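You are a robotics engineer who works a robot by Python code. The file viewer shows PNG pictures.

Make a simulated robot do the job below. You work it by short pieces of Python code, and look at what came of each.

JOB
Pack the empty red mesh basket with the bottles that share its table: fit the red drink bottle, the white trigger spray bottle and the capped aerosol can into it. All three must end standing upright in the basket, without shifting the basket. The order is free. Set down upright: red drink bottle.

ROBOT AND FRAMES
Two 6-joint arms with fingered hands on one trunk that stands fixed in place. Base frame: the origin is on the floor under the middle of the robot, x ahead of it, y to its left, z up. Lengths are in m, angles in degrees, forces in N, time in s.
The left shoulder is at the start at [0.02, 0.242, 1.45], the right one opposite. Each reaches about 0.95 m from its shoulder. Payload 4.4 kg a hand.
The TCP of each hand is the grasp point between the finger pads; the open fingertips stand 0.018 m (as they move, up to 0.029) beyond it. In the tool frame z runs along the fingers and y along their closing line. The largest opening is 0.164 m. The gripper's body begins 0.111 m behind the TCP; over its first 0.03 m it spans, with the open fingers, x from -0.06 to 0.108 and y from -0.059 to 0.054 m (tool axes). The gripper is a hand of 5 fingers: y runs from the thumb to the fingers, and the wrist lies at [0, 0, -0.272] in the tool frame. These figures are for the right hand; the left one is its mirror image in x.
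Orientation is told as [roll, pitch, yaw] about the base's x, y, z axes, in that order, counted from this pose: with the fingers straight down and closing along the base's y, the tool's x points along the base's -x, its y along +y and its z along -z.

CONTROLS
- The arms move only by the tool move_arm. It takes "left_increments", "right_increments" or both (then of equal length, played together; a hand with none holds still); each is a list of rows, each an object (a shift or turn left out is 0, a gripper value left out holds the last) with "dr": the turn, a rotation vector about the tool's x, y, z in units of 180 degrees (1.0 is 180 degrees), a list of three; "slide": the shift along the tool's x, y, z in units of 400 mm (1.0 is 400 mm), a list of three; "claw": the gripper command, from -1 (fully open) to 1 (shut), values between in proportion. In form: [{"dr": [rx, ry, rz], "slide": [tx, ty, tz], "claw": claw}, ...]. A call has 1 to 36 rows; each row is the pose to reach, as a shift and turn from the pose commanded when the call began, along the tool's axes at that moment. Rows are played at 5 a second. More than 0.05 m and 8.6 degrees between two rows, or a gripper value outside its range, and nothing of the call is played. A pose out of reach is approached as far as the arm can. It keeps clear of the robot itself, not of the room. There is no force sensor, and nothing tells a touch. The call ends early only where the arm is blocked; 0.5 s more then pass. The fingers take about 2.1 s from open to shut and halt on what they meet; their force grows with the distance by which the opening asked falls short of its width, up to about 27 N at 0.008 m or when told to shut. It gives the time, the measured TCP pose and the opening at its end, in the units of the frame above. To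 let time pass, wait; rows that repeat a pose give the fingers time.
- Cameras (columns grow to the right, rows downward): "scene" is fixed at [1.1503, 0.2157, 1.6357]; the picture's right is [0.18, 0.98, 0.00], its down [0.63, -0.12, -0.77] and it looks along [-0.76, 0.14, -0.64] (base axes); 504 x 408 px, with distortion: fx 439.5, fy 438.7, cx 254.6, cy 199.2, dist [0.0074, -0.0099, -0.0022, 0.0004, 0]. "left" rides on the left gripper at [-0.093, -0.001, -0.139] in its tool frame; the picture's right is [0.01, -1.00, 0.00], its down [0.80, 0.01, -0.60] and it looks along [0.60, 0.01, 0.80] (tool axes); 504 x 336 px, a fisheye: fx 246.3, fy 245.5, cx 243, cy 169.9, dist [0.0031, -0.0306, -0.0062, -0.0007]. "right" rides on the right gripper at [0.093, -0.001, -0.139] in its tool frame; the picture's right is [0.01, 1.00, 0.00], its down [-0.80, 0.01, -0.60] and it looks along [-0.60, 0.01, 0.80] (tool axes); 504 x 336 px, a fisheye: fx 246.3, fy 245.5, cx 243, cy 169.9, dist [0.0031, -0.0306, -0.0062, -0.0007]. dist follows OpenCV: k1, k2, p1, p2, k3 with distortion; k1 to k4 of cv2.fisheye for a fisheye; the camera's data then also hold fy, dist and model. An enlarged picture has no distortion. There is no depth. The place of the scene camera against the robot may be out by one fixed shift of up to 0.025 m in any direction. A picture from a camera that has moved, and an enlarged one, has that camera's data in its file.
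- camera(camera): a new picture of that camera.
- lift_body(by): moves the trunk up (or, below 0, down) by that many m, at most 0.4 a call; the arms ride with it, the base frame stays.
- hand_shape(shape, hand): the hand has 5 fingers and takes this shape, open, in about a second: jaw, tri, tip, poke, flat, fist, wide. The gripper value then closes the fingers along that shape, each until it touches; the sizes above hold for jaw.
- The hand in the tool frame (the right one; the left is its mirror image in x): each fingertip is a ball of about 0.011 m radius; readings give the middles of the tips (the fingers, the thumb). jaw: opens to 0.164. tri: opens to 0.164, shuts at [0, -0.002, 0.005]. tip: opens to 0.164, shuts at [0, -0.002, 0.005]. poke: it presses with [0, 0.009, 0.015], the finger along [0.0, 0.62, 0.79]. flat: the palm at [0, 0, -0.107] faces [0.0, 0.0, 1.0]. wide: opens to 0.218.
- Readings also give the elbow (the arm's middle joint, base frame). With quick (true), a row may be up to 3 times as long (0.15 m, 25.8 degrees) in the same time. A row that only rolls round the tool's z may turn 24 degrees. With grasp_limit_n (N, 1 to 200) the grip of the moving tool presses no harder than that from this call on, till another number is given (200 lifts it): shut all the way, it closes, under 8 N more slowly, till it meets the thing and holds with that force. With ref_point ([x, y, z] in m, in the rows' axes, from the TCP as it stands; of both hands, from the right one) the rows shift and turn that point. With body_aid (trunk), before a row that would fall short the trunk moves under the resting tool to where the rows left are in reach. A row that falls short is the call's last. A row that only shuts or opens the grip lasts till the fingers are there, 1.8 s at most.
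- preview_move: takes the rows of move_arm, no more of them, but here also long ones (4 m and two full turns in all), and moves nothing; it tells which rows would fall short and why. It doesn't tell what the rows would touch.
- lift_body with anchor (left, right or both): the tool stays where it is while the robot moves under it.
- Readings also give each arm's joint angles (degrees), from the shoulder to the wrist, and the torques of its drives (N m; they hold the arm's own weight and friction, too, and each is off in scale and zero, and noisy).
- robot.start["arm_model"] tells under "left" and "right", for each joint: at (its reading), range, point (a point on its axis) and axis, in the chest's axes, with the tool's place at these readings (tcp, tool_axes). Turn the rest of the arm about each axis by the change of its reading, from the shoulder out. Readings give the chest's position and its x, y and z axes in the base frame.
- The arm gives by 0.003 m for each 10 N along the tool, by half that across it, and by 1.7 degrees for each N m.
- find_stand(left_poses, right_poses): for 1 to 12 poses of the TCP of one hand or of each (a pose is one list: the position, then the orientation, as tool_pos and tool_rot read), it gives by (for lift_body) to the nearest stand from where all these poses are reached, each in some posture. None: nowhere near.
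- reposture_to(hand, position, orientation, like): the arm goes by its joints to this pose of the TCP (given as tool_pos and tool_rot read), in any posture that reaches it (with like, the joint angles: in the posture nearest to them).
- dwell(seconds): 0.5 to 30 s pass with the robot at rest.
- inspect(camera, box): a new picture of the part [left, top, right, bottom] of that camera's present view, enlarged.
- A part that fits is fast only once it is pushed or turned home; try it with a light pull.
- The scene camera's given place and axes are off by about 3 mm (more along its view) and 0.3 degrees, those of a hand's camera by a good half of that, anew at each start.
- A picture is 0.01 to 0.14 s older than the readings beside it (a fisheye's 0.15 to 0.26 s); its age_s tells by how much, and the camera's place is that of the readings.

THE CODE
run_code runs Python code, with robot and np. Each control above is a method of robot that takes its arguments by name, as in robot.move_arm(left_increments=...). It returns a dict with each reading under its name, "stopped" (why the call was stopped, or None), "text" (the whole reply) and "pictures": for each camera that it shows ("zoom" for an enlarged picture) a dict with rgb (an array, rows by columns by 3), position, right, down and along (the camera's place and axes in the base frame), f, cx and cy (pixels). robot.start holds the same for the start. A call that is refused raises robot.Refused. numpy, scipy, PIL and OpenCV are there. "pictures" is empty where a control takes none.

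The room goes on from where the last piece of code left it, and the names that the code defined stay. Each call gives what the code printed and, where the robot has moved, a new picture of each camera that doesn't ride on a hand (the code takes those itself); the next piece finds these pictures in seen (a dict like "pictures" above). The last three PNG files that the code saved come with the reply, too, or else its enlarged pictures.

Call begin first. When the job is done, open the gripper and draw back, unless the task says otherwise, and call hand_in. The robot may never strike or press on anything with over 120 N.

Request:
begin()

```text
The code runs in /workdir/runs/start0.
clock: 0.0
left_tool_pos: [0.3826, 0.5604, 1.2205]
left_tool_rot: [-0.2, 0.2, 0.1]
left_finger_gap: 0.1638
left_shape: jaw
left_fingertips: [[-0.0431, 0.0926, 0.0065], [-0.0137, 0.0927, 0.0062], [0.0137, 0.0929, 0.0056], [0.0432, 0.0931, 0.0059], [0.0006, -0.0967, 0.0034]]
left_joint angles: [-1.4, 100.3, 0.0, 102.4, -80.3, 86.4, -78.2]
left_joint torques: [10.93, 20.66, -0.24, -2.57, 0.08, -0.08, 0.08]
left_elbow: [0.0482, 0.5884, 1.5136]
right_tool_pos: [0.6456, 0.0173, 1.2233]
right_tool_rot: [-0.1, 0.0, -0.2]
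right_finger_gap: 0.1639
right_shape: jaw
right_fingertips: [[0.0423, 0.094, 0.0074], [0.0149, 0.0931, 0.0076], [-0.0148, 0.0933, 0.0069], [-0.0429, 0.0922, 0.007], [-0.0003, -0.0959, 0.0032]]
right_joint angles: [75.8, -5.2, 0.0, 47.6, 12.0, -117.1, -62.2]
right_joint torques: [17.17, 5.96, 0.49, 7.32, 0.01, 0.25, -0.26]
right_elbow: [0.3657, -0.1246, 1.3782]
trunk travel left (down, up): [-0.702, 0.04]
chest position: [0.0088, 0.0069, 1.4488]
chest axes: [[1.0, 0.0002, -0.0065], [-0.0002, 1.0, -0.0044], [0.0065, 0.0045, 1.0]]
at 0 s; pictures: scene
```

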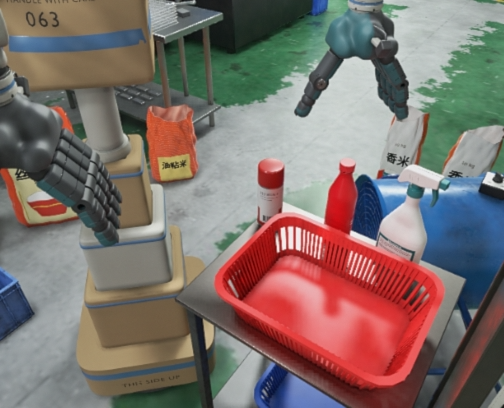

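```python
import json
from PIL import Image
print(robot.start.keys())
print(robot.start['arm_model'])
def save(p,name,s=1):
    im=Image.fromarray(np.asarray(p['rgb']).astype('uint8'))
    if s!=1: im=im.resize((int(im.width*s),int(im.height*s)),Image.LANCZOS)
    im.save(name)
P={}
for c in ['left','right','scene']:
    r=robot.camera(camera=c)
    p=r['pictures'][c]; P[c]=p
    print(c,{k:v for k,v in p.items() if k!='rgb'})
    save(p,c+'.png',2)
print(r['text'])
```

```text
dict_keys(['stopped', 'text', 'clock', 'left_tool_pos', 'left_tool_rot', 'left_finger_gap', 'left_shape', 'left_fingertips', 'left_joint angles', 'left_joint torques', 'left_elbow', 'right_tool_pos', 'right_tool_rot', 'right_finger_gap', 'right_shape', 'right_fingertips', 'right_joint angles', 'right_joint torques', 'right_elbow', 'trunk travel left (down, up)', 'chest position', 'chest axes', 'pictures', 'arm_model'])
{'left': {'at': [-1.41, 100.35, 0.0, 102.39, -80.3, 86.36, -78.22], 'range': [[-66.0, 170.0], [-23.0, 147.0], [0.0, 0.0], [2.0, 144.0], [-164.0, 164.0], [-115.0, 115.0], [-172.0, 172.0]], 'point': [[0.0111, 0.164, 0.0019], [0.0106, 0.2359, 0.0022], [0.0102, 0.3402, 0.0217], [0.04, 0.5837, 0.0667], [0.1486, 0.5921, 0.0663], [0.3655, 0.5469, 0.0538], [0.366, 0.5472, -0.0012]], 'axis': [[0.0018, -0.954, -0.2998], [0.9998, 0.0074, -0.0173], [0.0, 0.0, 0.0], [-0.0184, 0.1839, -0.9828], [-0.9774, 0.2037, 0.0564], [0.2045, 0.9788, 0.008], [-0.0086, -0.0063, 0.9999]], 'slides': [False, False, False, False, False, False, False], 'tcp': [0.3679, 0.5486, -0.2182], 'tool_axes': [[-1.0, 0.0004, -0.0086], [0.0003, 1.0, 0.0063], [0.0086, 0.0063, -0.9999]]}, 'right': {'at': [75.83, -5.18, 0.0, 47.57, 12.01, -117.15, -62.23], 'range': [[-66.0, 170.0], [-23.0, 147.0], [0.0, 0.0], [2.0, 144.0], [-164.0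, 164.0], [-115.0, 115.0], [-172.0, 172.0]], 'point': [[0.0111, -0.1769, 0.0004], [0.0317, -0.2442, 0.0155], [0.127, -0.2125, -0.0186], [0.3568, -0.13, -0.0697], [0.454, -0.0863, -0.0474], [0.6278, 0.0046, 0.0566], [0.6284, 0.005, 0.0016]], 'axis': [[-0.0018, -0.9566, 0.2913], [-0.2392, -0.2824, -0.929], [0.0, 0.0, 0.0], [0.3679, -0.9118, 0.1825], [0.7828, 0.4096, 0.4685], [0.4643, -0.8857, -0.0015], [0.0114, 0.0077, -0.9999]], 'slides': [False, False, False, False, False, False, False], 'tcp': [0.6309, 0.0067, -0.2154], 'tool_axes': [[-0.9999, 0.0019, -0.0114], [0.0018, 1.0, 0.0077], [0.0114, 0.0077, -0.9999]]}}
left {'position': array([0.4757, 0.5589, 1.3584]), 'right': array([-0.0133, -0.9999,  0.0036]), 'down': array([-0.7984,  0.0128,  0.602 ]), 'along': array([-0.602 ,  0.0051, -0.7985]), 'f': 246.3, 'cx': 243.0, 'cy': 169.9, 'fy': 245.5, 'dist': array([ 0.0031, -0.0306, -0.0062, -0.0007]), 'model': 'fisheye', 'age_s': 0.171}
right {'position': array([0.5523, 0.0179, 1.3634]), 'right': array([-1.080e-02,  9.999e-01, -6.000e-04]), 'down': array([0.8012, 0.009 , 0.5982]), 'along': array([ 0.5982,  0.006 , -0.8013]), 'f': 246.3, 'cx': 243.0, 'cy': 169.9, 'fy': 245.5, 'dist': array([ 0.0031, -0.0306, -0.0062, -0.0007]), 'model': 'fisheye', 'age_s': 0.217}
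scene {'position': array([1.1503, 0.2157, 1.6357]), 'right': array([0.1845, 0.9828, 0.    ]), 'down': array([ 0.6252, -0.1173, -0.7716]), 'along': array([-0.7584,  0.1423, -0.6361]), 'f': 439.5, 'cx': 254.6, 'cy': 199.2, 'fy': 438.7, 'dist': array([ 0.0074, -0.0099, -0.0022,  0.0004,  0.    ]), 'model': 'radial', 'age_s': 0.045}
taken
at 0 s; pictures: left.png, right.png, scene.png
```

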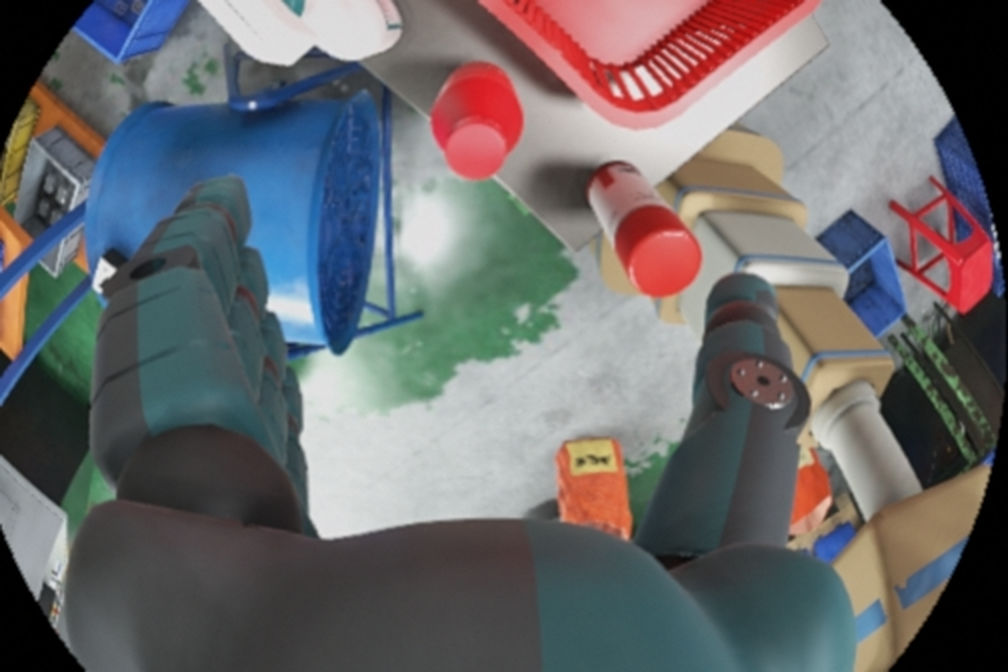

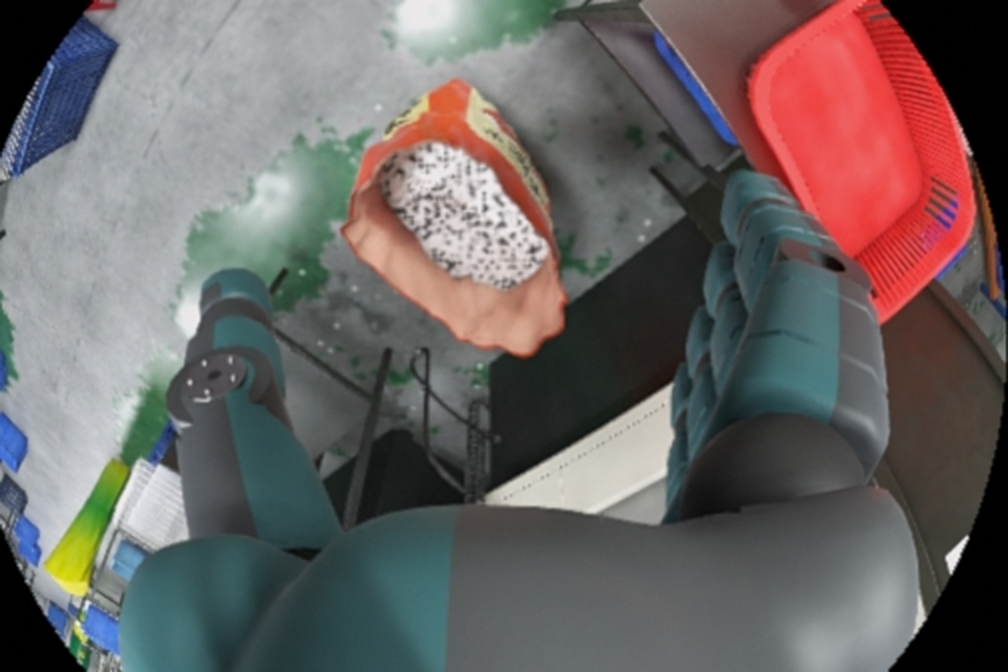

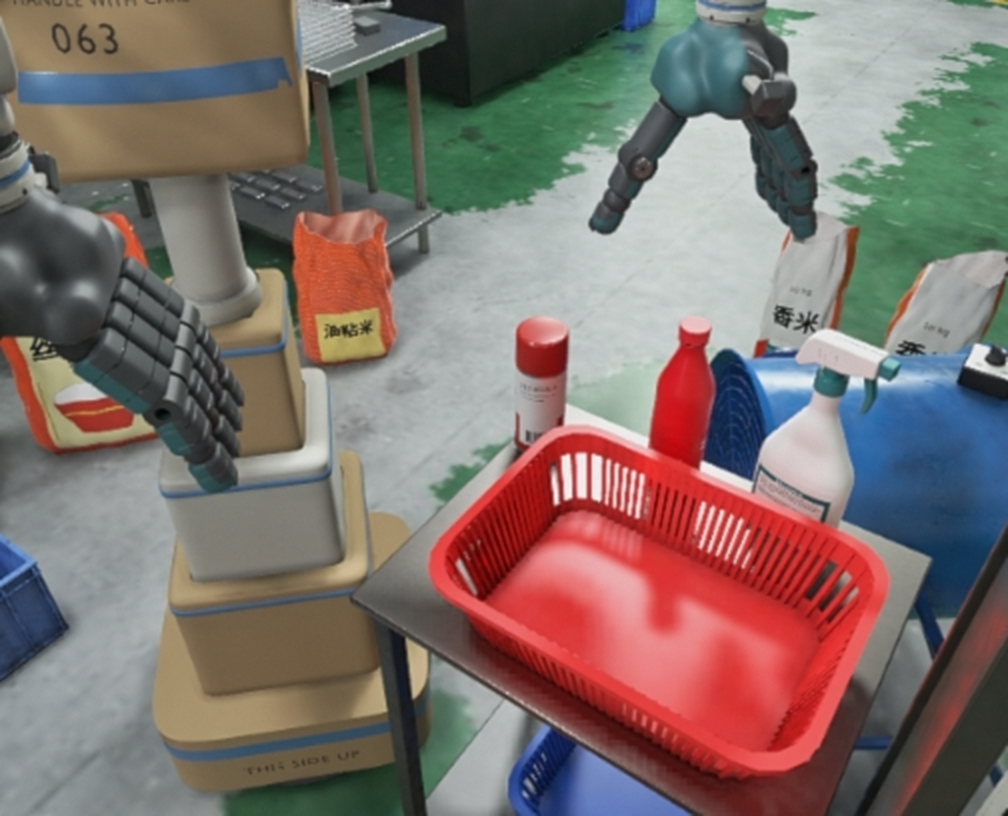

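```python
import cv2
from scipy.spatial.transform import Rotation as Rot
def ray(p,u,v):
    x=(u-p['cx'])/p['f']; y=(v-p['cy'])/p.get('fy',p['f'])
    m=p.get('model',None)
    if m=='fisheye':
        d=np.asarray(p['dist']); td=np.hypot(x,y); th=td
        for _ in range(30):
            g=th*(1+d[0]*th**2+d[1]*th**4+d[2]*th**6+d[3]*th**8)-td
            dg=1+3*d[0]*th**2+5*d[1]*th**4+7*d[2]*th**6+9*d[3]*th**8
            th-=g/dg
        c=np.array([np.sin(th)*x/max(td,1e-9),np.sin(th)*y/max(td,1e-9),np.cos(th)])
    elif m=='radial':
        q=cv2.undistortPoints(np.array([[[x,y]]],float),np.eye(3),np.asarray(p['dist'],float))[0,0]
        c=np.array([q[0],q[1],1])
    else: c=np.array([x,y,1])
    d=c[0]*np.asarray(p['right'])+c[1]*np.asarray(p['down'])+c[2]*np.asarray(p['along'])
    return np.asarray(p['position'],float),d/np.linalg.norm(d)
def proj(p,X):
    X=np.atleast_2d(X)-np.asarray(p['position'])
    c=np.stack([X@np.asarray(p['right']),X@np.asarray(p['down']),X@np.asarray(p['along'])],1)
    m=p.get('model',None)
    if m=='fisheye':
        d=p['dist']; r=np.hypot(c[:,0],c[:,1]); th=np.arctan2(r,c[:,2])
        td=th*(1+d[0]*th**2+d[1]*th**4+d[2]*th**6+d[3]*th**8)
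        x=td*c[:,0]/np.maximum(r,1e-9); y=td*c[:,1]/np.maximum(r,1e-9)
    elif m=='radial':
        q=cv2.projectPoints(c,np.zeros(3),np.zeros(3),np.eye(3),np.asarray(p['dist'],float))[0][:,0]
        x,y=q[:,0],q[:,1]
    else: x=c[:,0]/c[:,2]; y=c[:,1]/c[:,2]
    return np.stack([x*p['f']+p['cx'],y*p.get('fy',p['f'])+p['cy']],1)
def tri(rs):
    A=np.zeros((3,3));b=np.zeros(3)
    for o,d in rs:
        M=np.eye(3)-np.outer(d,d);A+=M;b+=M@o
    X=np.linalg.solve(A,b)
    return X,[float(np.linalg.norm(np.cross(X-o,d))) for o,d in rs]
def atz(r,z):
    o,d=r; return o+d*(z-o[2])/d[2]
np.set_printoptions(precision=4,suppress=True)
S0=P['scene'];L0=P['left'];R0=P['right']
print('drink cap',tri([ray(S0,347.5,162),ray(L0,238,75)]))
print('can cap',tri([ray(S0,271,165),ray(L0,332,131)]))
print('table corner',tri([ray(S0,176,298),ray(L0,414,22)]))
Z1=robot.inspect(camera='scene',box=[240,140,470,300])['pictures']['zoom']
Z2=robot.inspect(camera='scene',box=[165,190,475,408])['pictures']['zoom']
Z3=robot.inspect(camera='left',box=[80,0,420,170])['pictures']['zoom']
for z in (Z1,Z2,Z3): print(z['rgb'].shape,{k:v for k,v in z.items() if k!='rgb'})
```

```text
drink cap (array([0.4026, 0.5643, 1.0829]), [0.0002623002307445569, 0.00026230023074469037])
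can cap (array([0.2976, 0.4165, 1.0215]), [0.0004743780577692978, 0.00047437805776923576])
table corner (array([0.5165, 0.1573, 0.846 ]), [0.0001834116275330206, 0.00018341162753289885])
(408, 504, 3) {'position': array([1.1503, 0.2157, 1.6357]), 'right': array([0.1845, 0.9828, 0.    ]), 'down': array([ 0.6252, -0.1173, -0.7716]), 'along': array([-0.7584,  0.1423, -0.6361]), 'f': 963.7, 'cx': 32.0, 'cy': 158.0, 'age_s': 0.045}
(408, 504, 3) {'position': array([1.1503, 0.2157, 1.6357]), 'right': array([0.1845, 0.9828, 0.    ]), 'down': array([ 0.6252, -0.1173, -0.7716]), 'along': array([-0.7584,  0.1423, -0.6361]), 'f': 714.0, 'cx': 145.8, 'cy': 65.9, 'age_s': 0.045}
(504, 504, 3) {'position': array([0.4757, 0.5589, 1.3584]), 'right': array([-0.0133, -0.9999,  0.0036]), 'down': array([-0.7984,  0.0128,  0.602 ]), 'along': array([-0.602 ,  0.0051, -0.7985]), 'f': 220.8, 'cx': 232.3, 'cy': 382.4, 'age_s': 0.171}
at 0 s; pictures: 005_zoom.png, 006_zoom.png, 007_zoom.png
```

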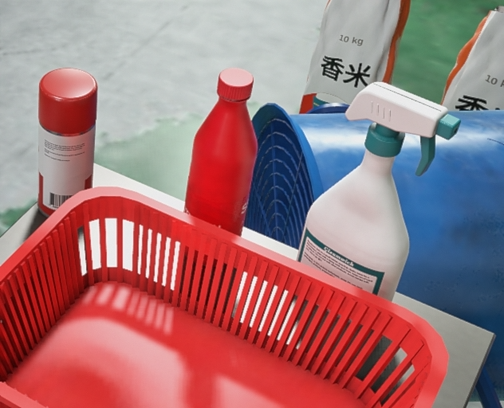

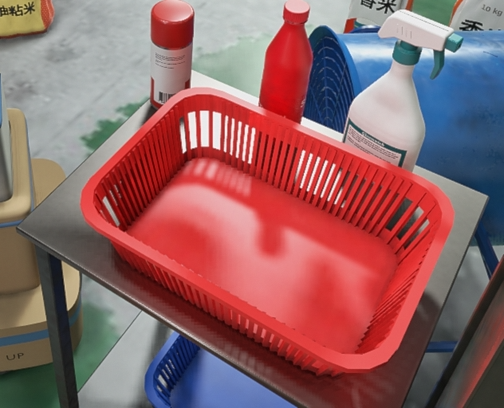

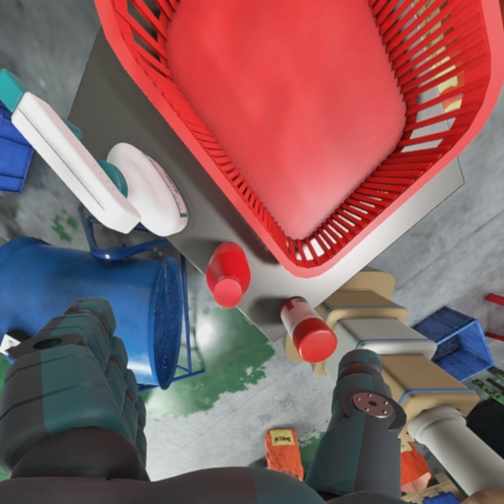

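```python
ZA=robot.inspect(camera='scene',box=[365,155,465,275])['pictures']['zoom']
ZB=robot.inspect(camera='scene',box=[245,150,375,245])['pictures']['zoom']
save(ZA,'a.png',2);save(ZB,'b.png',2);save(Z3,'c.png',2)
for z in (ZA,ZB): print(z['rgb'].shape,{k:v for k,v in z.items() if k!='rgb'})
```

```text
(408, 504, 3) {'position': array([1.1503, 0.2157, 1.6357]), 'right': array([0.1845, 0.9828, 0.    ]), 'down': array([ 0.6252, -0.1173, -0.7716]), 'along': array([-0.7584,  0.1423, -0.6361]), 'f': 1491.5, 'cx': -291.8, 'cy': 149.9, 'age_s': 0.045}
(408, 504, 3) {'position': array([1.1503, 0.2157, 1.6357]), 'right': array([0.1845, 0.9828, 0.    ]), 'down': array([ 0.6252, -0.1173, -0.7716]), 'along': array([-0.7584,  0.1423, -0.6361]), 'f': 1703.6, 'cx': 37.2, 'cy': 210.4, 'age_s': 0.045}
at 0 s; pictures: a.png, b.png, c.png
```

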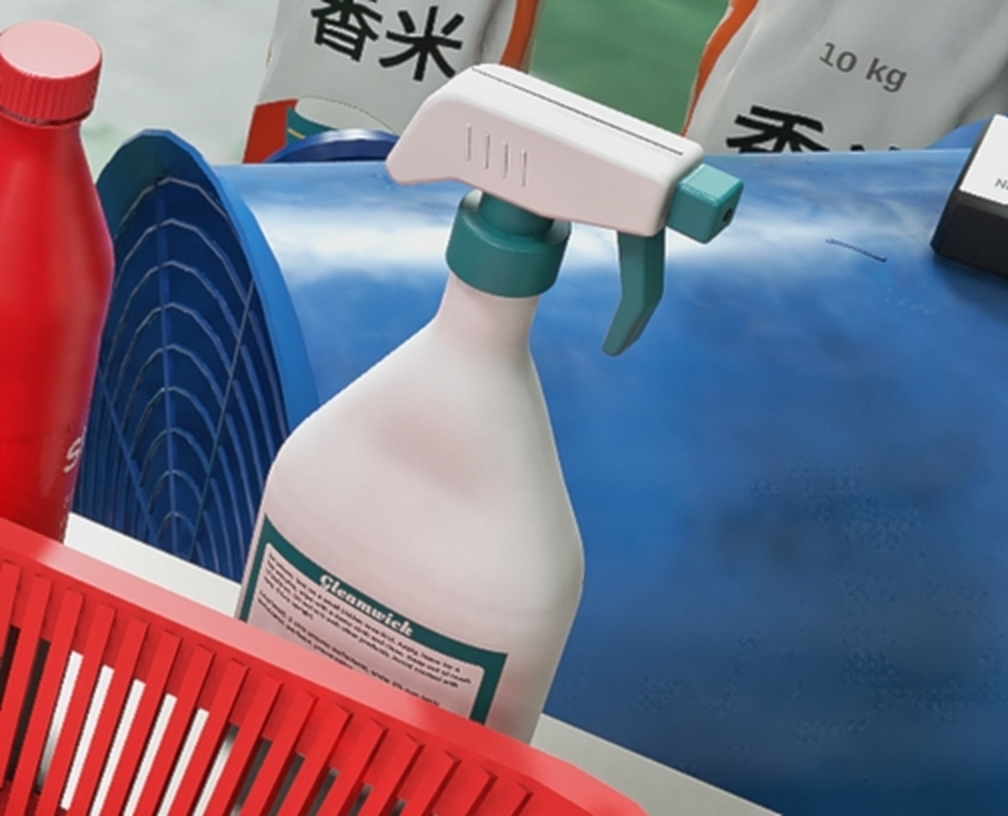

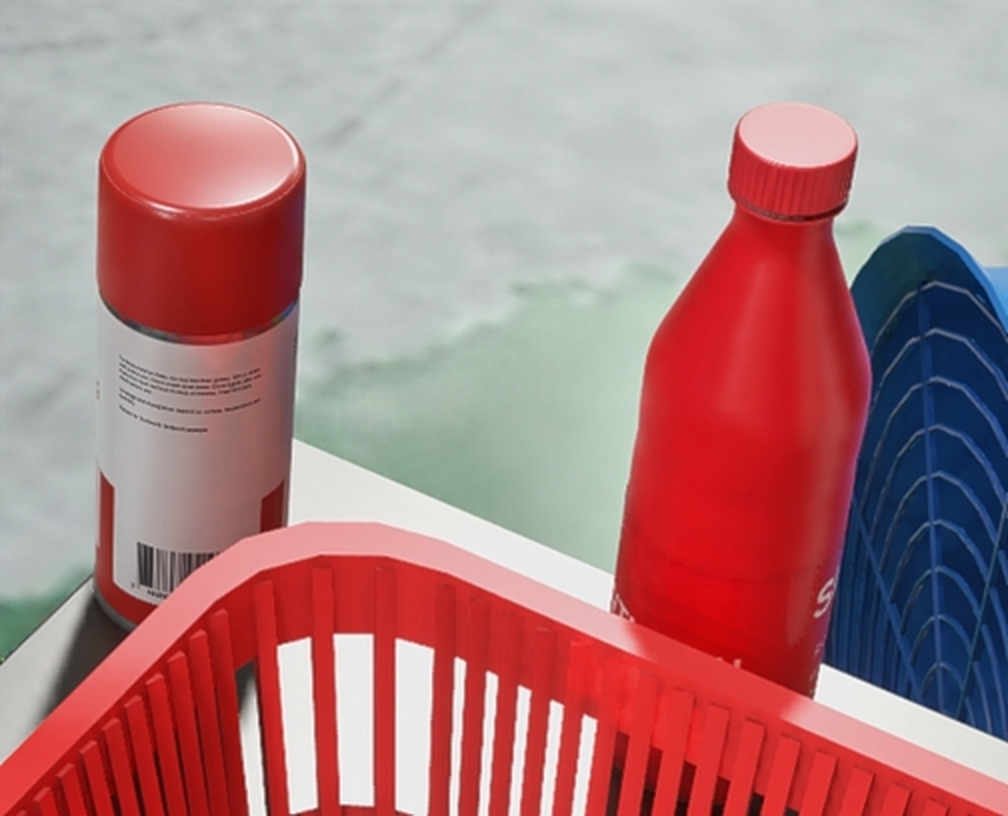

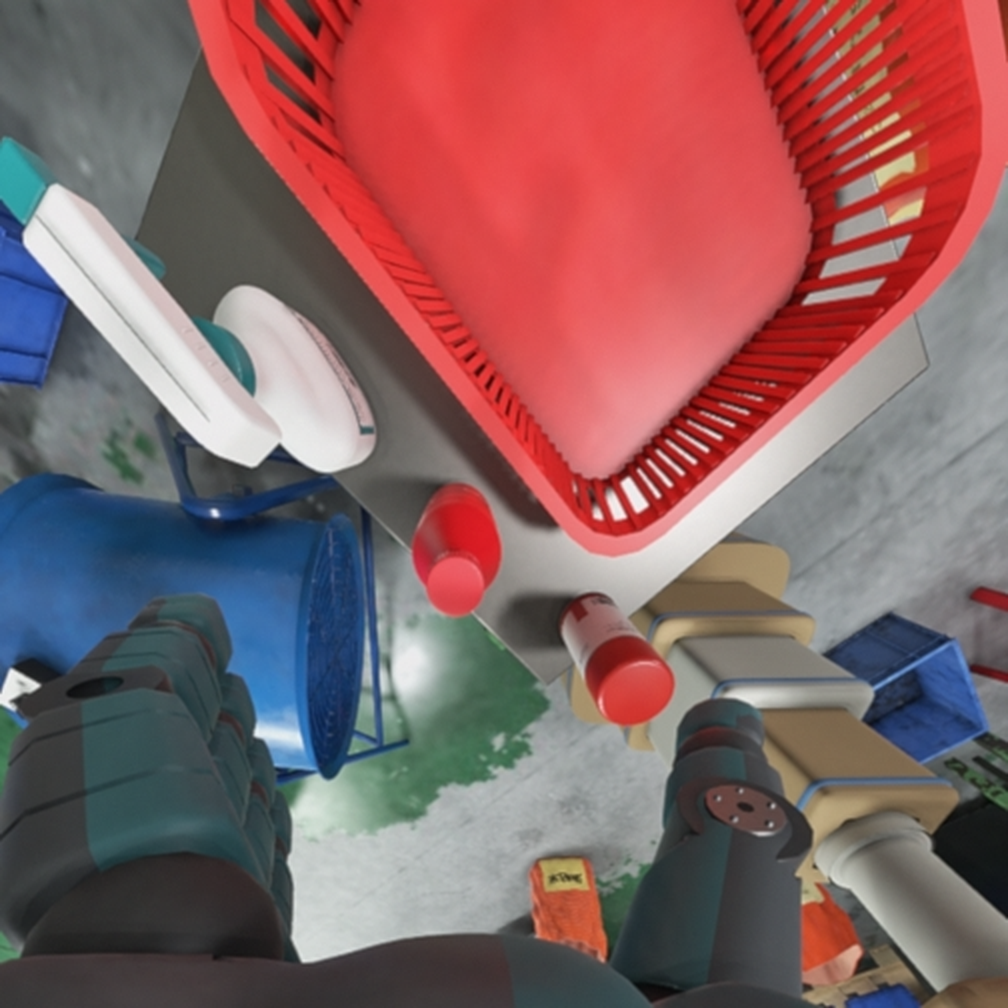

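```python
def r2(p,u,v,s=2): return ray(p,(u+0.5)/s-0.5,(v+0.5)/s-0.5)
print('can top',tri([r2(ZB,203,158),r2(Z3,636,689)]))
print('drink top',tri([r2(ZB,797,135),r2(Z3,456,587)]))
print('spray line rear',tri([r2(ZA,472,68),r2(Z3,210,421)]))
print('spray line front',tri([r2(ZA,683,154),r2(Z3,42,238)]))
print('trigger tip',tri([r2(ZA,612,353),r2(Z3,160,275)]))
print('table corner',tri([ray(Z2,16,229),r2(Z3,929,364)]))
print('table corner back',atz(r2(Z3,547,686),0.846))
print('table corner right',atz(ray(Z2,489,195),0.846))
for z in [0.92,0.94,0.96,0.98]:
    print(z)
    print(' scene rim',[atz(ray(Z2,u,v),z)[:2] for u,v in [(81,205),(195,88),(453,207),(365,371),(300,124),(220,305),(125,145),(425,290)]])
    print(' left rim',[atz(r2(Z3,u,v),z)[:2] for u,v in [(615,556),(400,335),(780,425),(990,220),(215,85)]])
```

```text
can top (array([0.301 , 0.4159, 1.0233]), [0.0002492731620169826, 0.0002492731620169603])
drink top (array([0.4018, 0.5647, 1.0819]), [0.0004618360519633906, 0.0004618360519634974])
spray line rear (array([0.4808, 0.6672, 1.116 ]), [0.000996096186099147, 0.0009960961860988474])
spray line front (array([0.5331, 0.7079, 1.1168]), [0.0014217921754081128, 0.0014217921754080718])
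trigger tip (array([0.5378, 0.7028, 1.0451]), [0.0013841924437761365, 0.0013841924437760023])
table corner (array([0.5178, 0.1541, 0.8443]), [0.00014284307097248402, 0.00014284307097246193])
table corner back [0.2149 0.4556 0.846 ]
table corner right [0.5835 0.82   0.846 ]
0.92
 scene rim [array([0.5557, 0.2432]), array([0.3626, 0.4395]), array([0.6462, 0.7076]), array([0.8282, 0.5076]), array([0.4666, 0.569 ]), array([0.7263, 0.3798]), array([0.4614, 0.3156]), array([0.751 , 0.6148])]
 left rim [array([0.3833, 0.4211]), array([0.532 , 0.6032]), array([0.477 , 0.3091]), array([0.5806, 0.217 ]), array([0.6369, 0.6989])]
0.94
 scene rim [array([0.5723, 0.2425]), array([0.3847, 0.4333]), array([0.6603, 0.6938]), array([0.8372, 0.4994]), array([0.4857, 0.5591]), array([0.7382, 0.3753]), array([0.4807, 0.3128]), array([0.7621, 0.6037])]
 left rim [array([0.3875, 0.4274]), array([0.5294, 0.6012]), array([0.477 , 0.3205]), array([0.5759, 0.2326]), array([0.6296, 0.6925])]
0.96
 scene rim [array([0.5889, 0.2417]), array([0.4067, 0.427 ]), array([0.6743, 0.6801]), array([0.8462, 0.4913]), array([0.5048, 0.5493]), array([0.75  , 0.3707]), array([0.4999, 0.31  ]), array([0.7733, 0.5925])]
 left rim [array([0.3918, 0.4336]), array([0.5269, 0.5992]), array([0.4769, 0.3319]), array([0.5711, 0.2482]), array([0.6222, 0.6861])]
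0.98
 scene rim [array([0.6056, 0.2409]), array([0.4287, 0.4208]), array([0.6884, 0.6663]), array([0.8552, 0.4831]), array([0.5239, 0.5394]), array([0.7619, 0.3661]), array([0.5192, 0.3072]), array([0.7845, 0.5814])]
 left rim [array([0.396 , 0.4399]), array([0.5243, 0.5971]), array([0.4768, 0.3433]), array([0.5663, 0.2638]), array([0.6149, 0.6797])]
at 0 s; pictures: none, as the robot has not moved
```

```python
D0=np.diag([-1.,1,-1])
def Rm(rpy): return Rot.from_euler('xyz',rpy,degrees=True).as_matrix()@D0
def rpy_of(R): return Rot.from_matrix(R@D0).as_euler('xyz',degrees=True)
ST=dict(robot.start)
def upd(r):
    for k,v in r.items():
        if k not in('pictures','text'): ST[k]=v
    return r
def pose(h='left'): return np.array(ST[h+'_tool_pos'],float),Rm(ST[h+'_tool_rot'])
def rows_to(pos,rpy=None,h='left',step=0.025,astep=5,claw=None,n=None):
    p0,R0_=pose(h)
    R1=R0_ if rpy is None else Rm(rpy)
    d=R0_.T@(np.array(pos,float)-p0); rv=Rot.from_matrix(R0_.T@R1).as_rotvec()
    if n is None: n=int(min(36,max(2,np.ceil(1.5*np.linalg.norm(d)/step),np.ceil(1.5*np.degrees(np.linalg.norm(rv))/astep))))
    rows=[]
    for i in range(1,n+1):
        t=i/n; s=3*t*t-2*t**3
        row={'slide':[float(x) for x in d*s/0.4],'dr':[float(x) for x in rv*s/np.pi]}
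        if claw is not None: row['claw']=float(claw)
        rows.append(row)
    return rows
def rep(h='left'):
    print('t',ST['clock'],'stopped',ST.get('stopped'),'pos',ST[h+'_tool_pos'],'rot',ST[h+'_tool_rot'],'gap',ST[h+'_finger_gap'])
    print('  q',ST[h+'_joint angles'],'tau',ST[h+'_joint torques'],'elbow',ST[h+'_elbow'],'chest',ST.get('chest position'))
def goto(pos,rpy=None,h='left',extra={},**k):
    r=upd(robot.move_arm(**{h+'_increments':rows_to(pos,rpy,h,**k)},**extra)); rep(h); return r
def prev(pos,rpy=None,h='left',**k):
    r=robot.preview_move(**{h+'_increments':rows_to(pos,rpy,h,**k)}); print(r['text']); return r
def cam(c): 
    r=robot.camera(camera=c); return r['pictures'][c]
def zoom(c,box): return robot.inspect(camera=c,box=[float(b) for b in box])['pictures']['zoom']
for ps in ([0.301,0.416,0.95,0,0,42],[0.402,0.565,0.99,0,0,42],[0.495,0.678,1.10,0,0,38],[0.61,0.47,1.0,0,0,42],[0.68,0.54,1.10,0,0,42],[0.68,0.54,0.96,0,0,42]):
    print(ps,robot.find_stand(left_poses=[ps])['text'])
prev([0.56,0.50,1.25],[0,-15,20])
```

```text
[0.301, 0.416, 0.95, 0, 0, 42] by: 0.0
[0.402, 0.565, 0.99, 0, 0, 42] by: 0.0
[0.495, 0.678, 1.1, 0, 0, 38] by: -0.1
[0.61, 0.47, 1.0, 0, 0, 42] by: -0.1
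[0.68, 0.54, 1.1, 0, 0, 42] by: None
[0.68, 0.54, 0.96, 0, 0, 42] by: None
every row is in reach
left fingertips at the last pose, as now bent (base frame): [[0.564, 0.6, 1.258], [0.538, 0.59, 1.25], [0.513, 0.581, 1.243], [0.486, 0.571, 1.235], [0.589, 0.406, 1.249]]
at 0 s; pictures: scene
```

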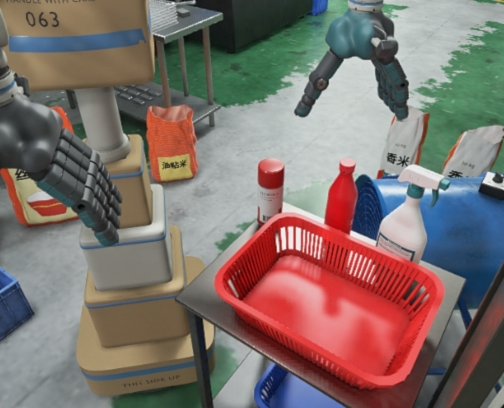

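```python
goto([0.60,0.52,1.25],[0,-30,35])
L1=cam('left'); S1=cam('scene')
save(L1,'a.png',2)
Z4=zoom('left',[130,20,400,290]); save(Z4,'b.png',2)
print({k:v for k,v in Z4.items() if k!='rgb'})
```

```text
t 3.8 stopped None pos [0.5961, 0.5178, 1.2532] rot [0.2, -30.1, 34.5] gap 0.1638
  q [33.6, 54.3, 0.0, 100.6, -142.8, 107.4, -45.6] tau [19.95, 15.49, -0.25, 3.66, -0.84, -0.83, -0.05] elbow [0.2161, 0.511, 1.3071] chest [0.0099, 0.0047, 1.4486]
{'position': array([0.6035, 0.5213, 1.4184]), 'right': array([ 0.5601, -0.8285, -0.0081]), 'down': array([-0.8222, -0.5569,  0.1177]), 'along': array([-0.102 , -0.0592, -0.993 ]), 'f': 331.6, 'cx': 197.2, 'cy': 289.9, 'age_s': 0.16}
at 4 s; pictures: scene, a.png, b.png
```

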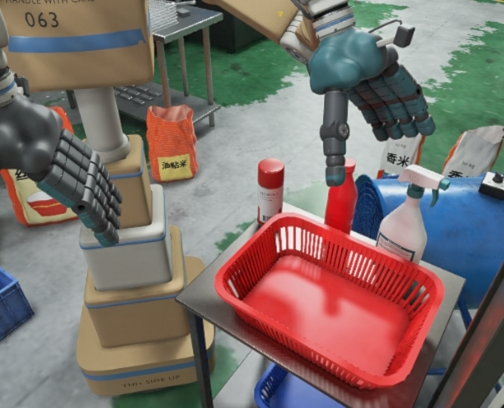

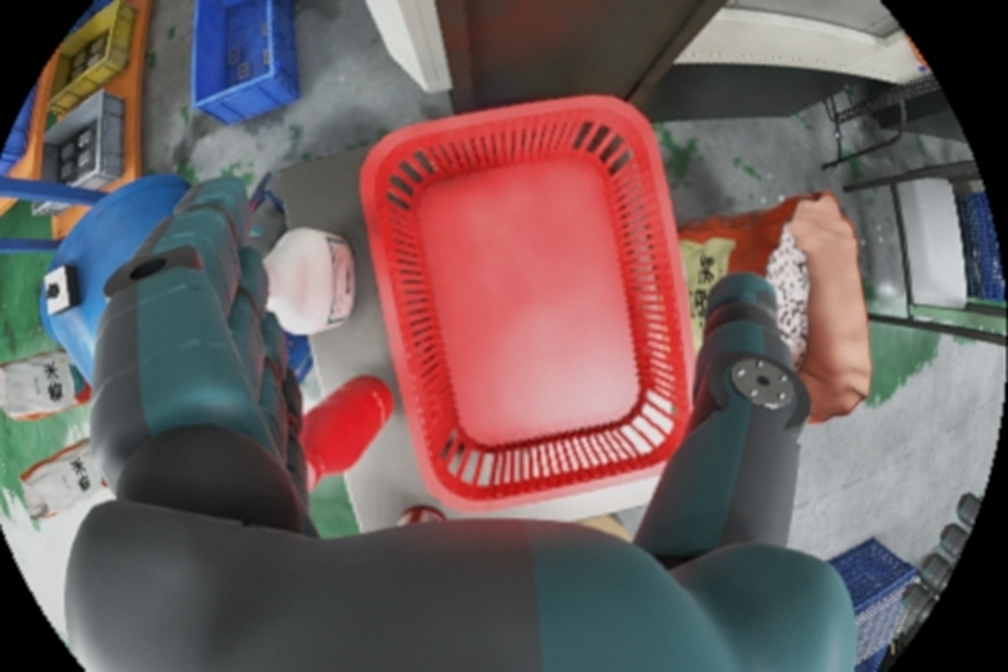

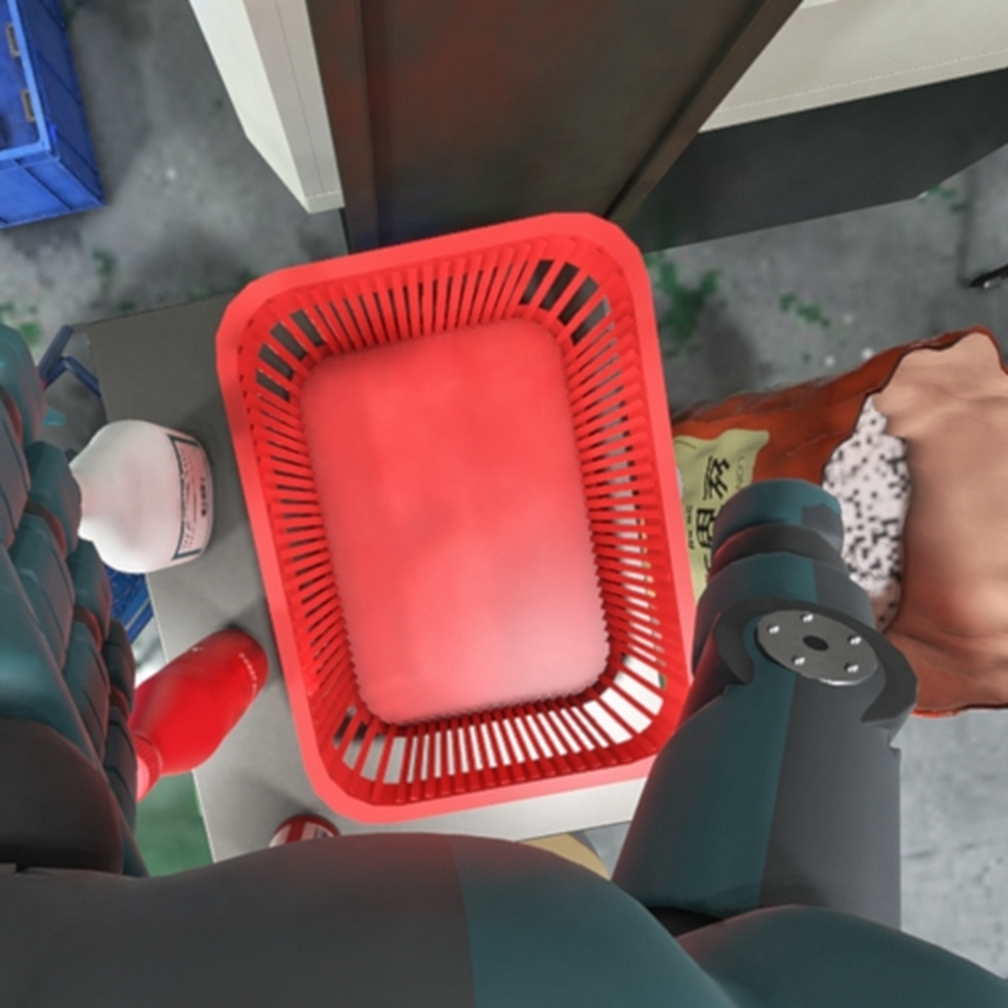

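```python
from PIL import ImageDraw
def tips(h='left'):
    p,R=pose(h); return p+np.array(ST[h+'_fingertips'])@R.T
def overlay(p,name,pts=(),lines=(),s=2,rad=None):
    im=Image.fromarray(np.asarray(p['rgb']).astype('uint8')); im=im.resize((int(im.width*s),int(im.height*s)),Image.LANCZOS)
    d=ImageDraw.Draw(im)
    for X in pts:
        u,v=(proj(p,X)[0]+0.5)*s-0.5
        rr=3 if rad is None else rad*p['f']*s/((np.array(X)-p['position'])@p['along'])
        d.ellipse([u-rr,v-rr,u+rr,v+rr],outline=(255,255,0))
    for L in lines:
        q=(proj(p,np.array(L))+0.5)*s-0.5
        d.line([tuple(x) for x in q],fill=(0,255,255),width=1)
    im.save(name)
za=zoom('scene',[310,80,450,195]); overlay(za,'a.png',tips('left'),rad=0.011)
zb=zoom('scene',[30,160,150,260]); overlay(zb,'b.png',tips('right'),rad=0.011)
print(tips('left'),tips('right'))
```

```text
[[0.5769 0.617  1.2695]
 [0.5558 0.6026 1.255 ]
 [0.5359 0.5892 1.2418]
 [0.5149 0.575  1.2267]
 [0.652  0.4389 1.2497]] [[ 0.604   0.1112  1.2155]
 [ 0.6314  0.1102  1.2153]
 [ 0.6611  0.1103  1.2159]
 [ 0.6892  0.1091  1.2158]
 [ 0.646  -0.0788  1.22  ]]
at 4 s; pictures: a.png, b.png
```

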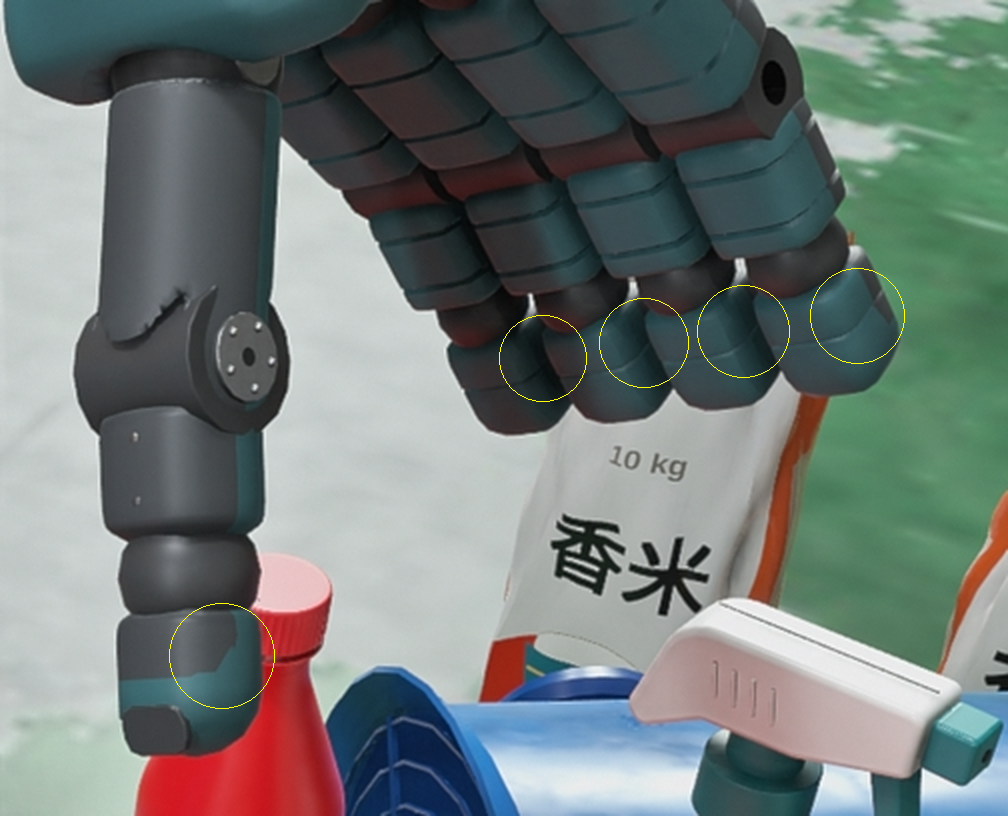

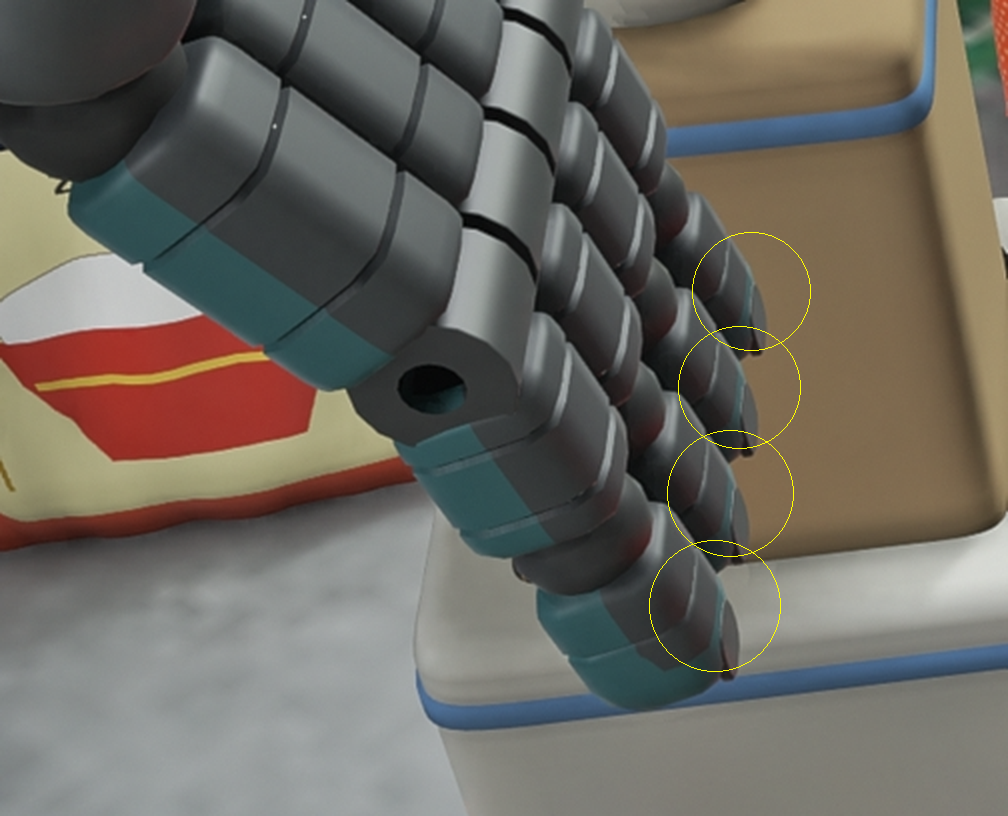

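```python
goto([0.54,0.66,1.26],[0,-25,40])
L2=cam('left'); Z5=zoom('left',[130,50,350,270]); save(Z5,'a.png',2)
goto([0.38,0.47,1.24],[0,-25,40])
L3=cam('left'); Z6=zoom('left',[110,20,350,260]); save(Z6,'b.png',2); save(L3,'c.png',2)
```

```text
t 6.1 stopped None pos [0.5387, 0.6581, 1.2588] rot [-0.4, -24.9, 40.6] gap 0.1638
  q [24.6, 75.6, 0.0, 87.5, -121.4, 93.9, -48.6] tau [16.64, 21.31, -0.2, 1.9, -0.73, -0.74, 0.01] elbow [0.1358, 0.5753, 1.3936] chest [0.0092, 0.007, 1.4482]
t 8.5 stopped None pos [0.4462, 0.545, 1.2441] rot [0.2, -24.9, 40.1] gap 0.1638
  q [-4.8, 108.7, 0.0, 118.9, -100.7, 68.5, -15.8] tau [11.44, 18.27, -0.16, -3.37, -0.75, -0.14, 0.01] elbow [0.0507, 0.5784, 1.5635] chest [0.0091, 0.0076, 1.451]
at 9 s; pictures: scene, a.png, b.png, c.png
```

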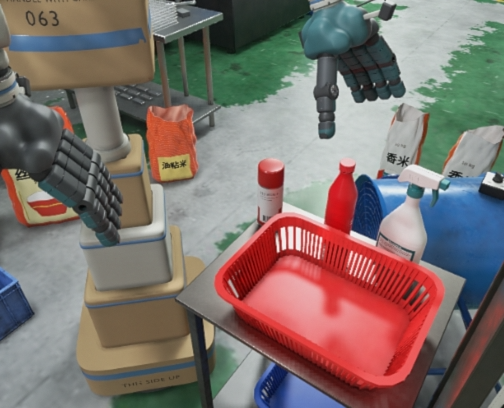

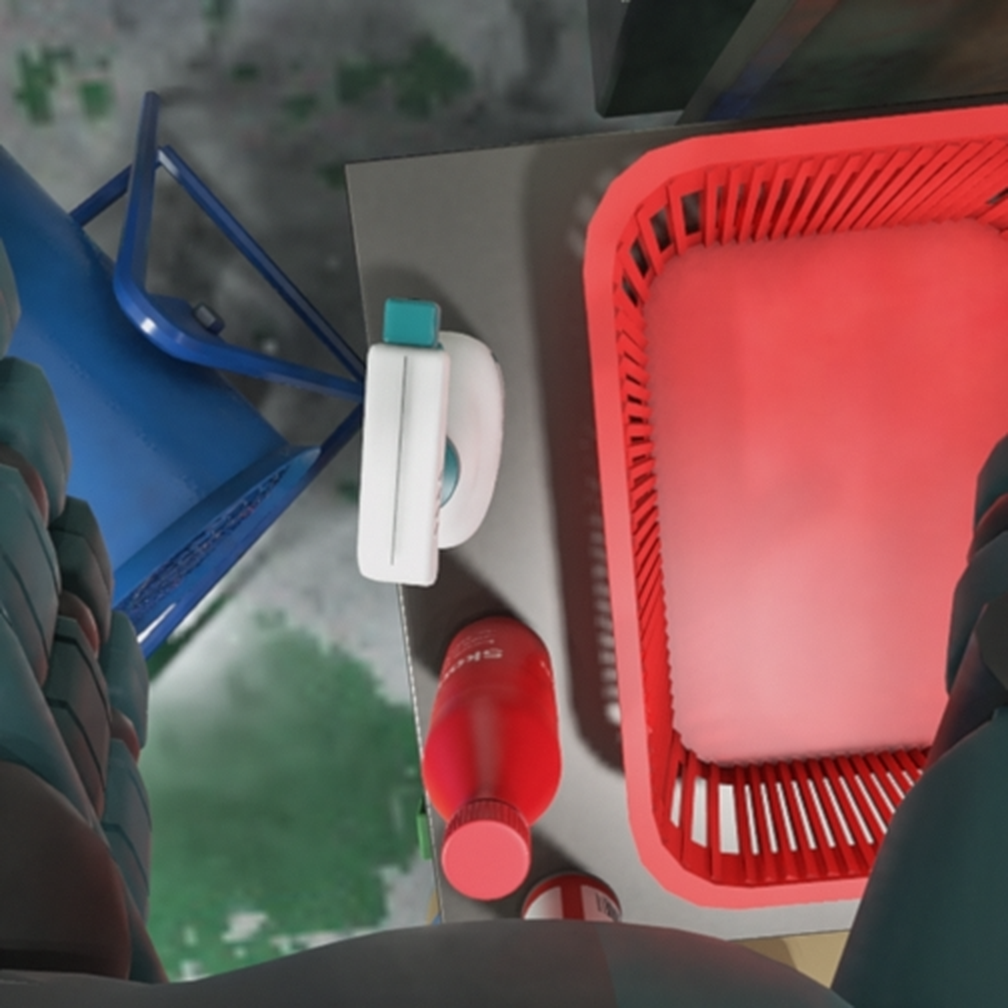

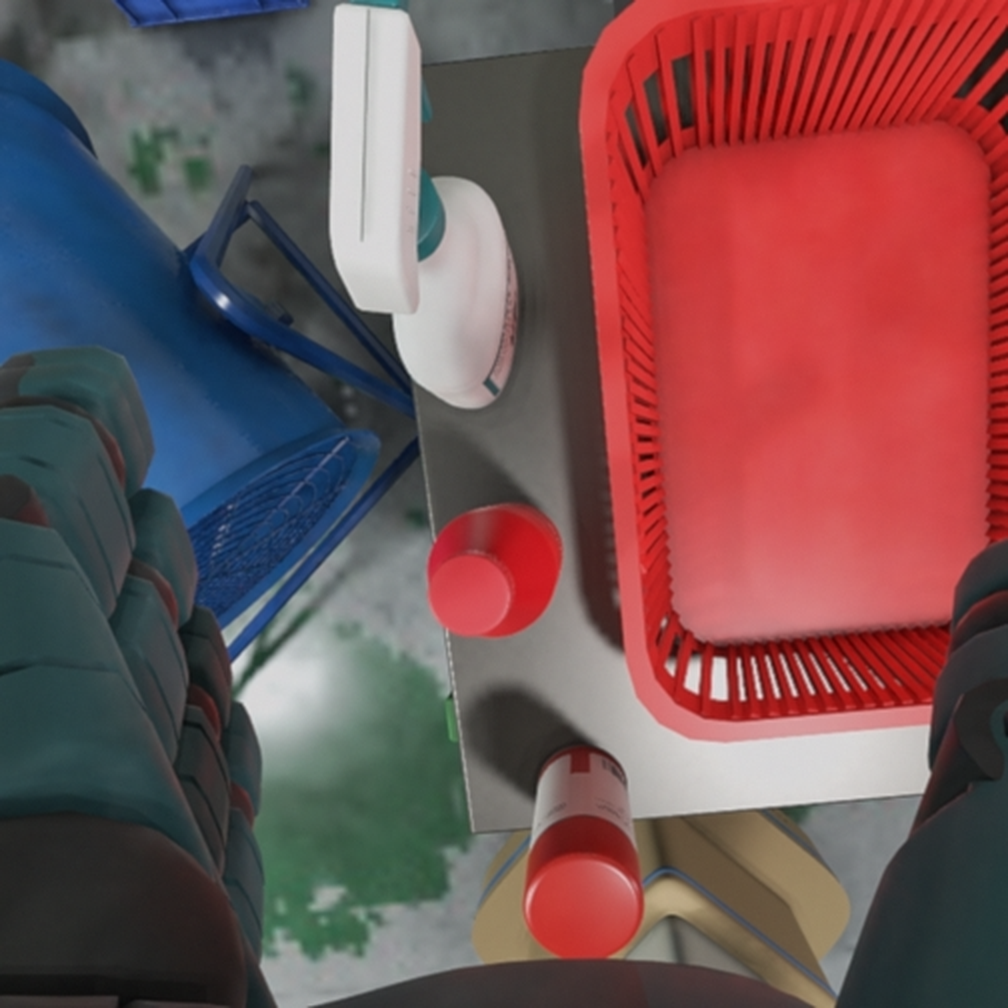

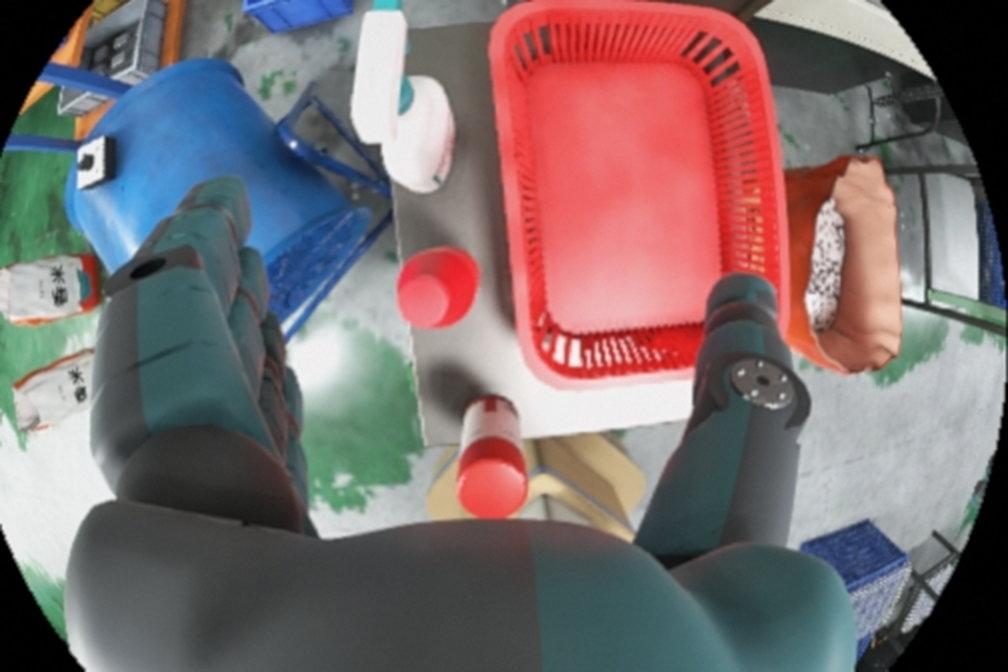

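```python
from scipy.optimize import least_squares
def px2(u,v): return ((u+0.5)/2-0.5,(v+0.5)/2-0.5)
obs={
 'can':[('S',ZB,px2(203,158)),('L',Z3,px2(636,689)),('L',Z6,px2(584,905))],
 'drink':[('S',ZB,px2(797,135)),('L',Z3,px2(456,587)),('L',Z5,px2(486,858)),('L',Z6,px2(470,594))],
 'sp_rear':[('S',ZA,px2(472,68)),('L',Z3,px2(210,421)),('L',Z5,px2(392,565)),('L',Z6,px2(361,241))],
 'sp_front':[('S',ZA,px2(683,154)),('L',Z3,px2(42,238)),('L',Z5,px2(406,356)),('L',Z6,px2(368,9))],
 'tc_nr':[('S',Z2,(16,229)),('L',Z3,px2(929,364))],
 'tc_nl':[('L',Z3,px2(547,686)),('L',Z6,px2(472,832))],
 'tc_fl':[('S',Z2,(489,195)),('L',Z5,px2(346,164)),('L',Z4,px2(84,324))],
}
for k,o in obs.items():
    l=[ray(p,*uv) for t,p,uv in o if t=='L']
    if len(l)>1: print(k,tri(l))
names=list(obs)
def shifted(p,dt,dr=None):
    q=dict(p); q['position']=np.asarray(p['position'])+dt
    if dr is not None:
        R=Rot.from_rotvec(dr).as_matrix()
        for k in('right','down','along'): q[k]=R@np.asarray(p[k])
    return q
def res(x):
    out=[]
    for i,k in enumerate(names):
        X=x[6+3*i:9+3*i]
        for t,p,uv in obs[k]:
            q=shifted(p,x[:3],x[3:6]) if t=='S' else p
            o,d=ray(q,*uv); out+=list(np.cross(X-o,d)/(0.0007 if t=='S' else 0.0015))
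    out+=list(x[:3]/0.015)+list(x[3:6]/np.radians(0.3))
    zs=[x[6+3*names.index(k)+2] for k in('tc_nr','tc_nl','tc_fl')]
    out+=[(zs[0]-zs[1])/0.001,(zs[0]-zs[2])/0.001]
    return np.array(out)
x0=np.concatenate([np.zeros(6)]+[tri([ray(p,*uv) for t,p,uv in obs[k]])[0] for k in names])
sol=least_squares(res,x0); x=sol.x
print('shift',x[:3],'rot',np.degrees(x[3:6]),'cost',sol.cost)
PT={k:x[6+3*i:9+3*i] for i,k in enumerate(names)}
for k in PT: print(k,PT[k])
SDT,SDR=x[:3].copy(),x[3:6].copy()
def fixS(p): return shifted(p,SDT,SDR)
r=prev([0.38,0.47,1.24],[0,-25,40])
```

```text
can (array([0.3109, 0.425 , 1.0426]), [0.0007641688345735238, 0.0007641688345733801])
drink (array([0.4062, 0.5653, 1.0952]), [0.0016076322580806895, 0.0010950444689308107, 0.001799148714281621])
sp_rear (array([0.4813, 0.6639, 1.1277]), [0.0009644237675345955, 0.001258294777231317, 0.0014880854661618443])
sp_front (array([0.534 , 0.7013, 1.1294]), [0.0034114714766058075, 0.00028314252626051613, 0.0031492058747634288])
tc_nl (array([0.2477, 0.4694, 0.9109]), [0.000746135858716735, 0.0007461358587167831])
tc_fl (array([0.5766, 0.8182, 0.8532]), [0.0013720850140380373, 0.001372085014038059])
shift [-0.0204  0.0136 -0.0068] rot [-0.0062  0.0327  0.0947] cost 13.245348817720977
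can [0.3073 0.4218 1.0366]
drink [0.4061 0.5655 1.0944]
sp_rear [0.4812 0.664  1.1264]
sp_front [0.534  0.7014 1.1286]
tc_nr [0.5161 0.1684 0.8615]
tc_nl [0.2243 0.4601 0.8616]
tc_fl [0.5771 0.8157 0.8612]
left hand would fall short: row 2, 3, 4, 5, 6, 7 (row 2: the arm can't take that pose from this posture; short by 0.014 m and 0.0 degrees; the last pose is in reach with the trunk moved by -0.3 m; with body_aid the robot looks for a place from which the rows are in reach)
left fingertips at the last pose, as now bent (base frame): [[0.348, 0.567, 1.254], [0.328, 0.55, 1.242], [0.309, 0.534, 1.23], [0.288, 0.517, 1.218], [0.439, 0.395, 1.239]]
at 9 s; pictures: scene
```

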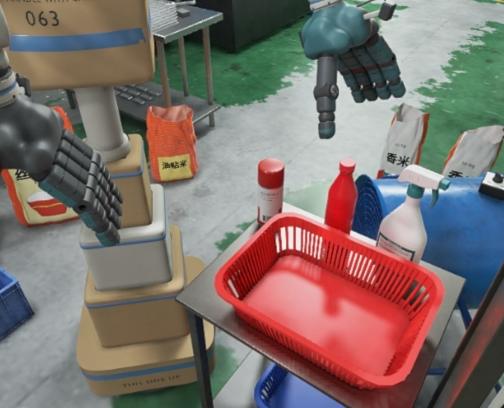

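```python
def circ(c,r,z,n=40): return [[c[0]+r*np.cos(a),c[1]+r*np.sin(a),z] for a in np.linspace(0,2*np.pi,n)]
tl=np.array([[0.5769,0.617,1.2695],[0.5558,0.6026,1.255],[0.5359,0.5892,1.2418],[0.5149,0.575,1.2267],[0.652,0.4389,1.2497]])
overlay(fixS(za),'a.png',tl,rad=0.011)
overlay(fixS(zb),'b.png',tips('right'),rad=0.011)
TZ=0.861
C=PT['can'];Dk=PT['drink']
lines=[circ(C,0.028,z) for z in (C[2]-0.004,C[2]-0.05,TZ)]+[circ(Dk,0.017,Dk[2]),circ(Dk,0.017,Dk[2]-0.018)]+[circ(Dk,0.032,z) for z in (Dk[2]-0.08,Dk[2]-0.12,TZ)]
overlay(fixS(ZB),'c.png',lines=lines)
```

```text
at 9 s; pictures: a.png, b.png, c.png
```

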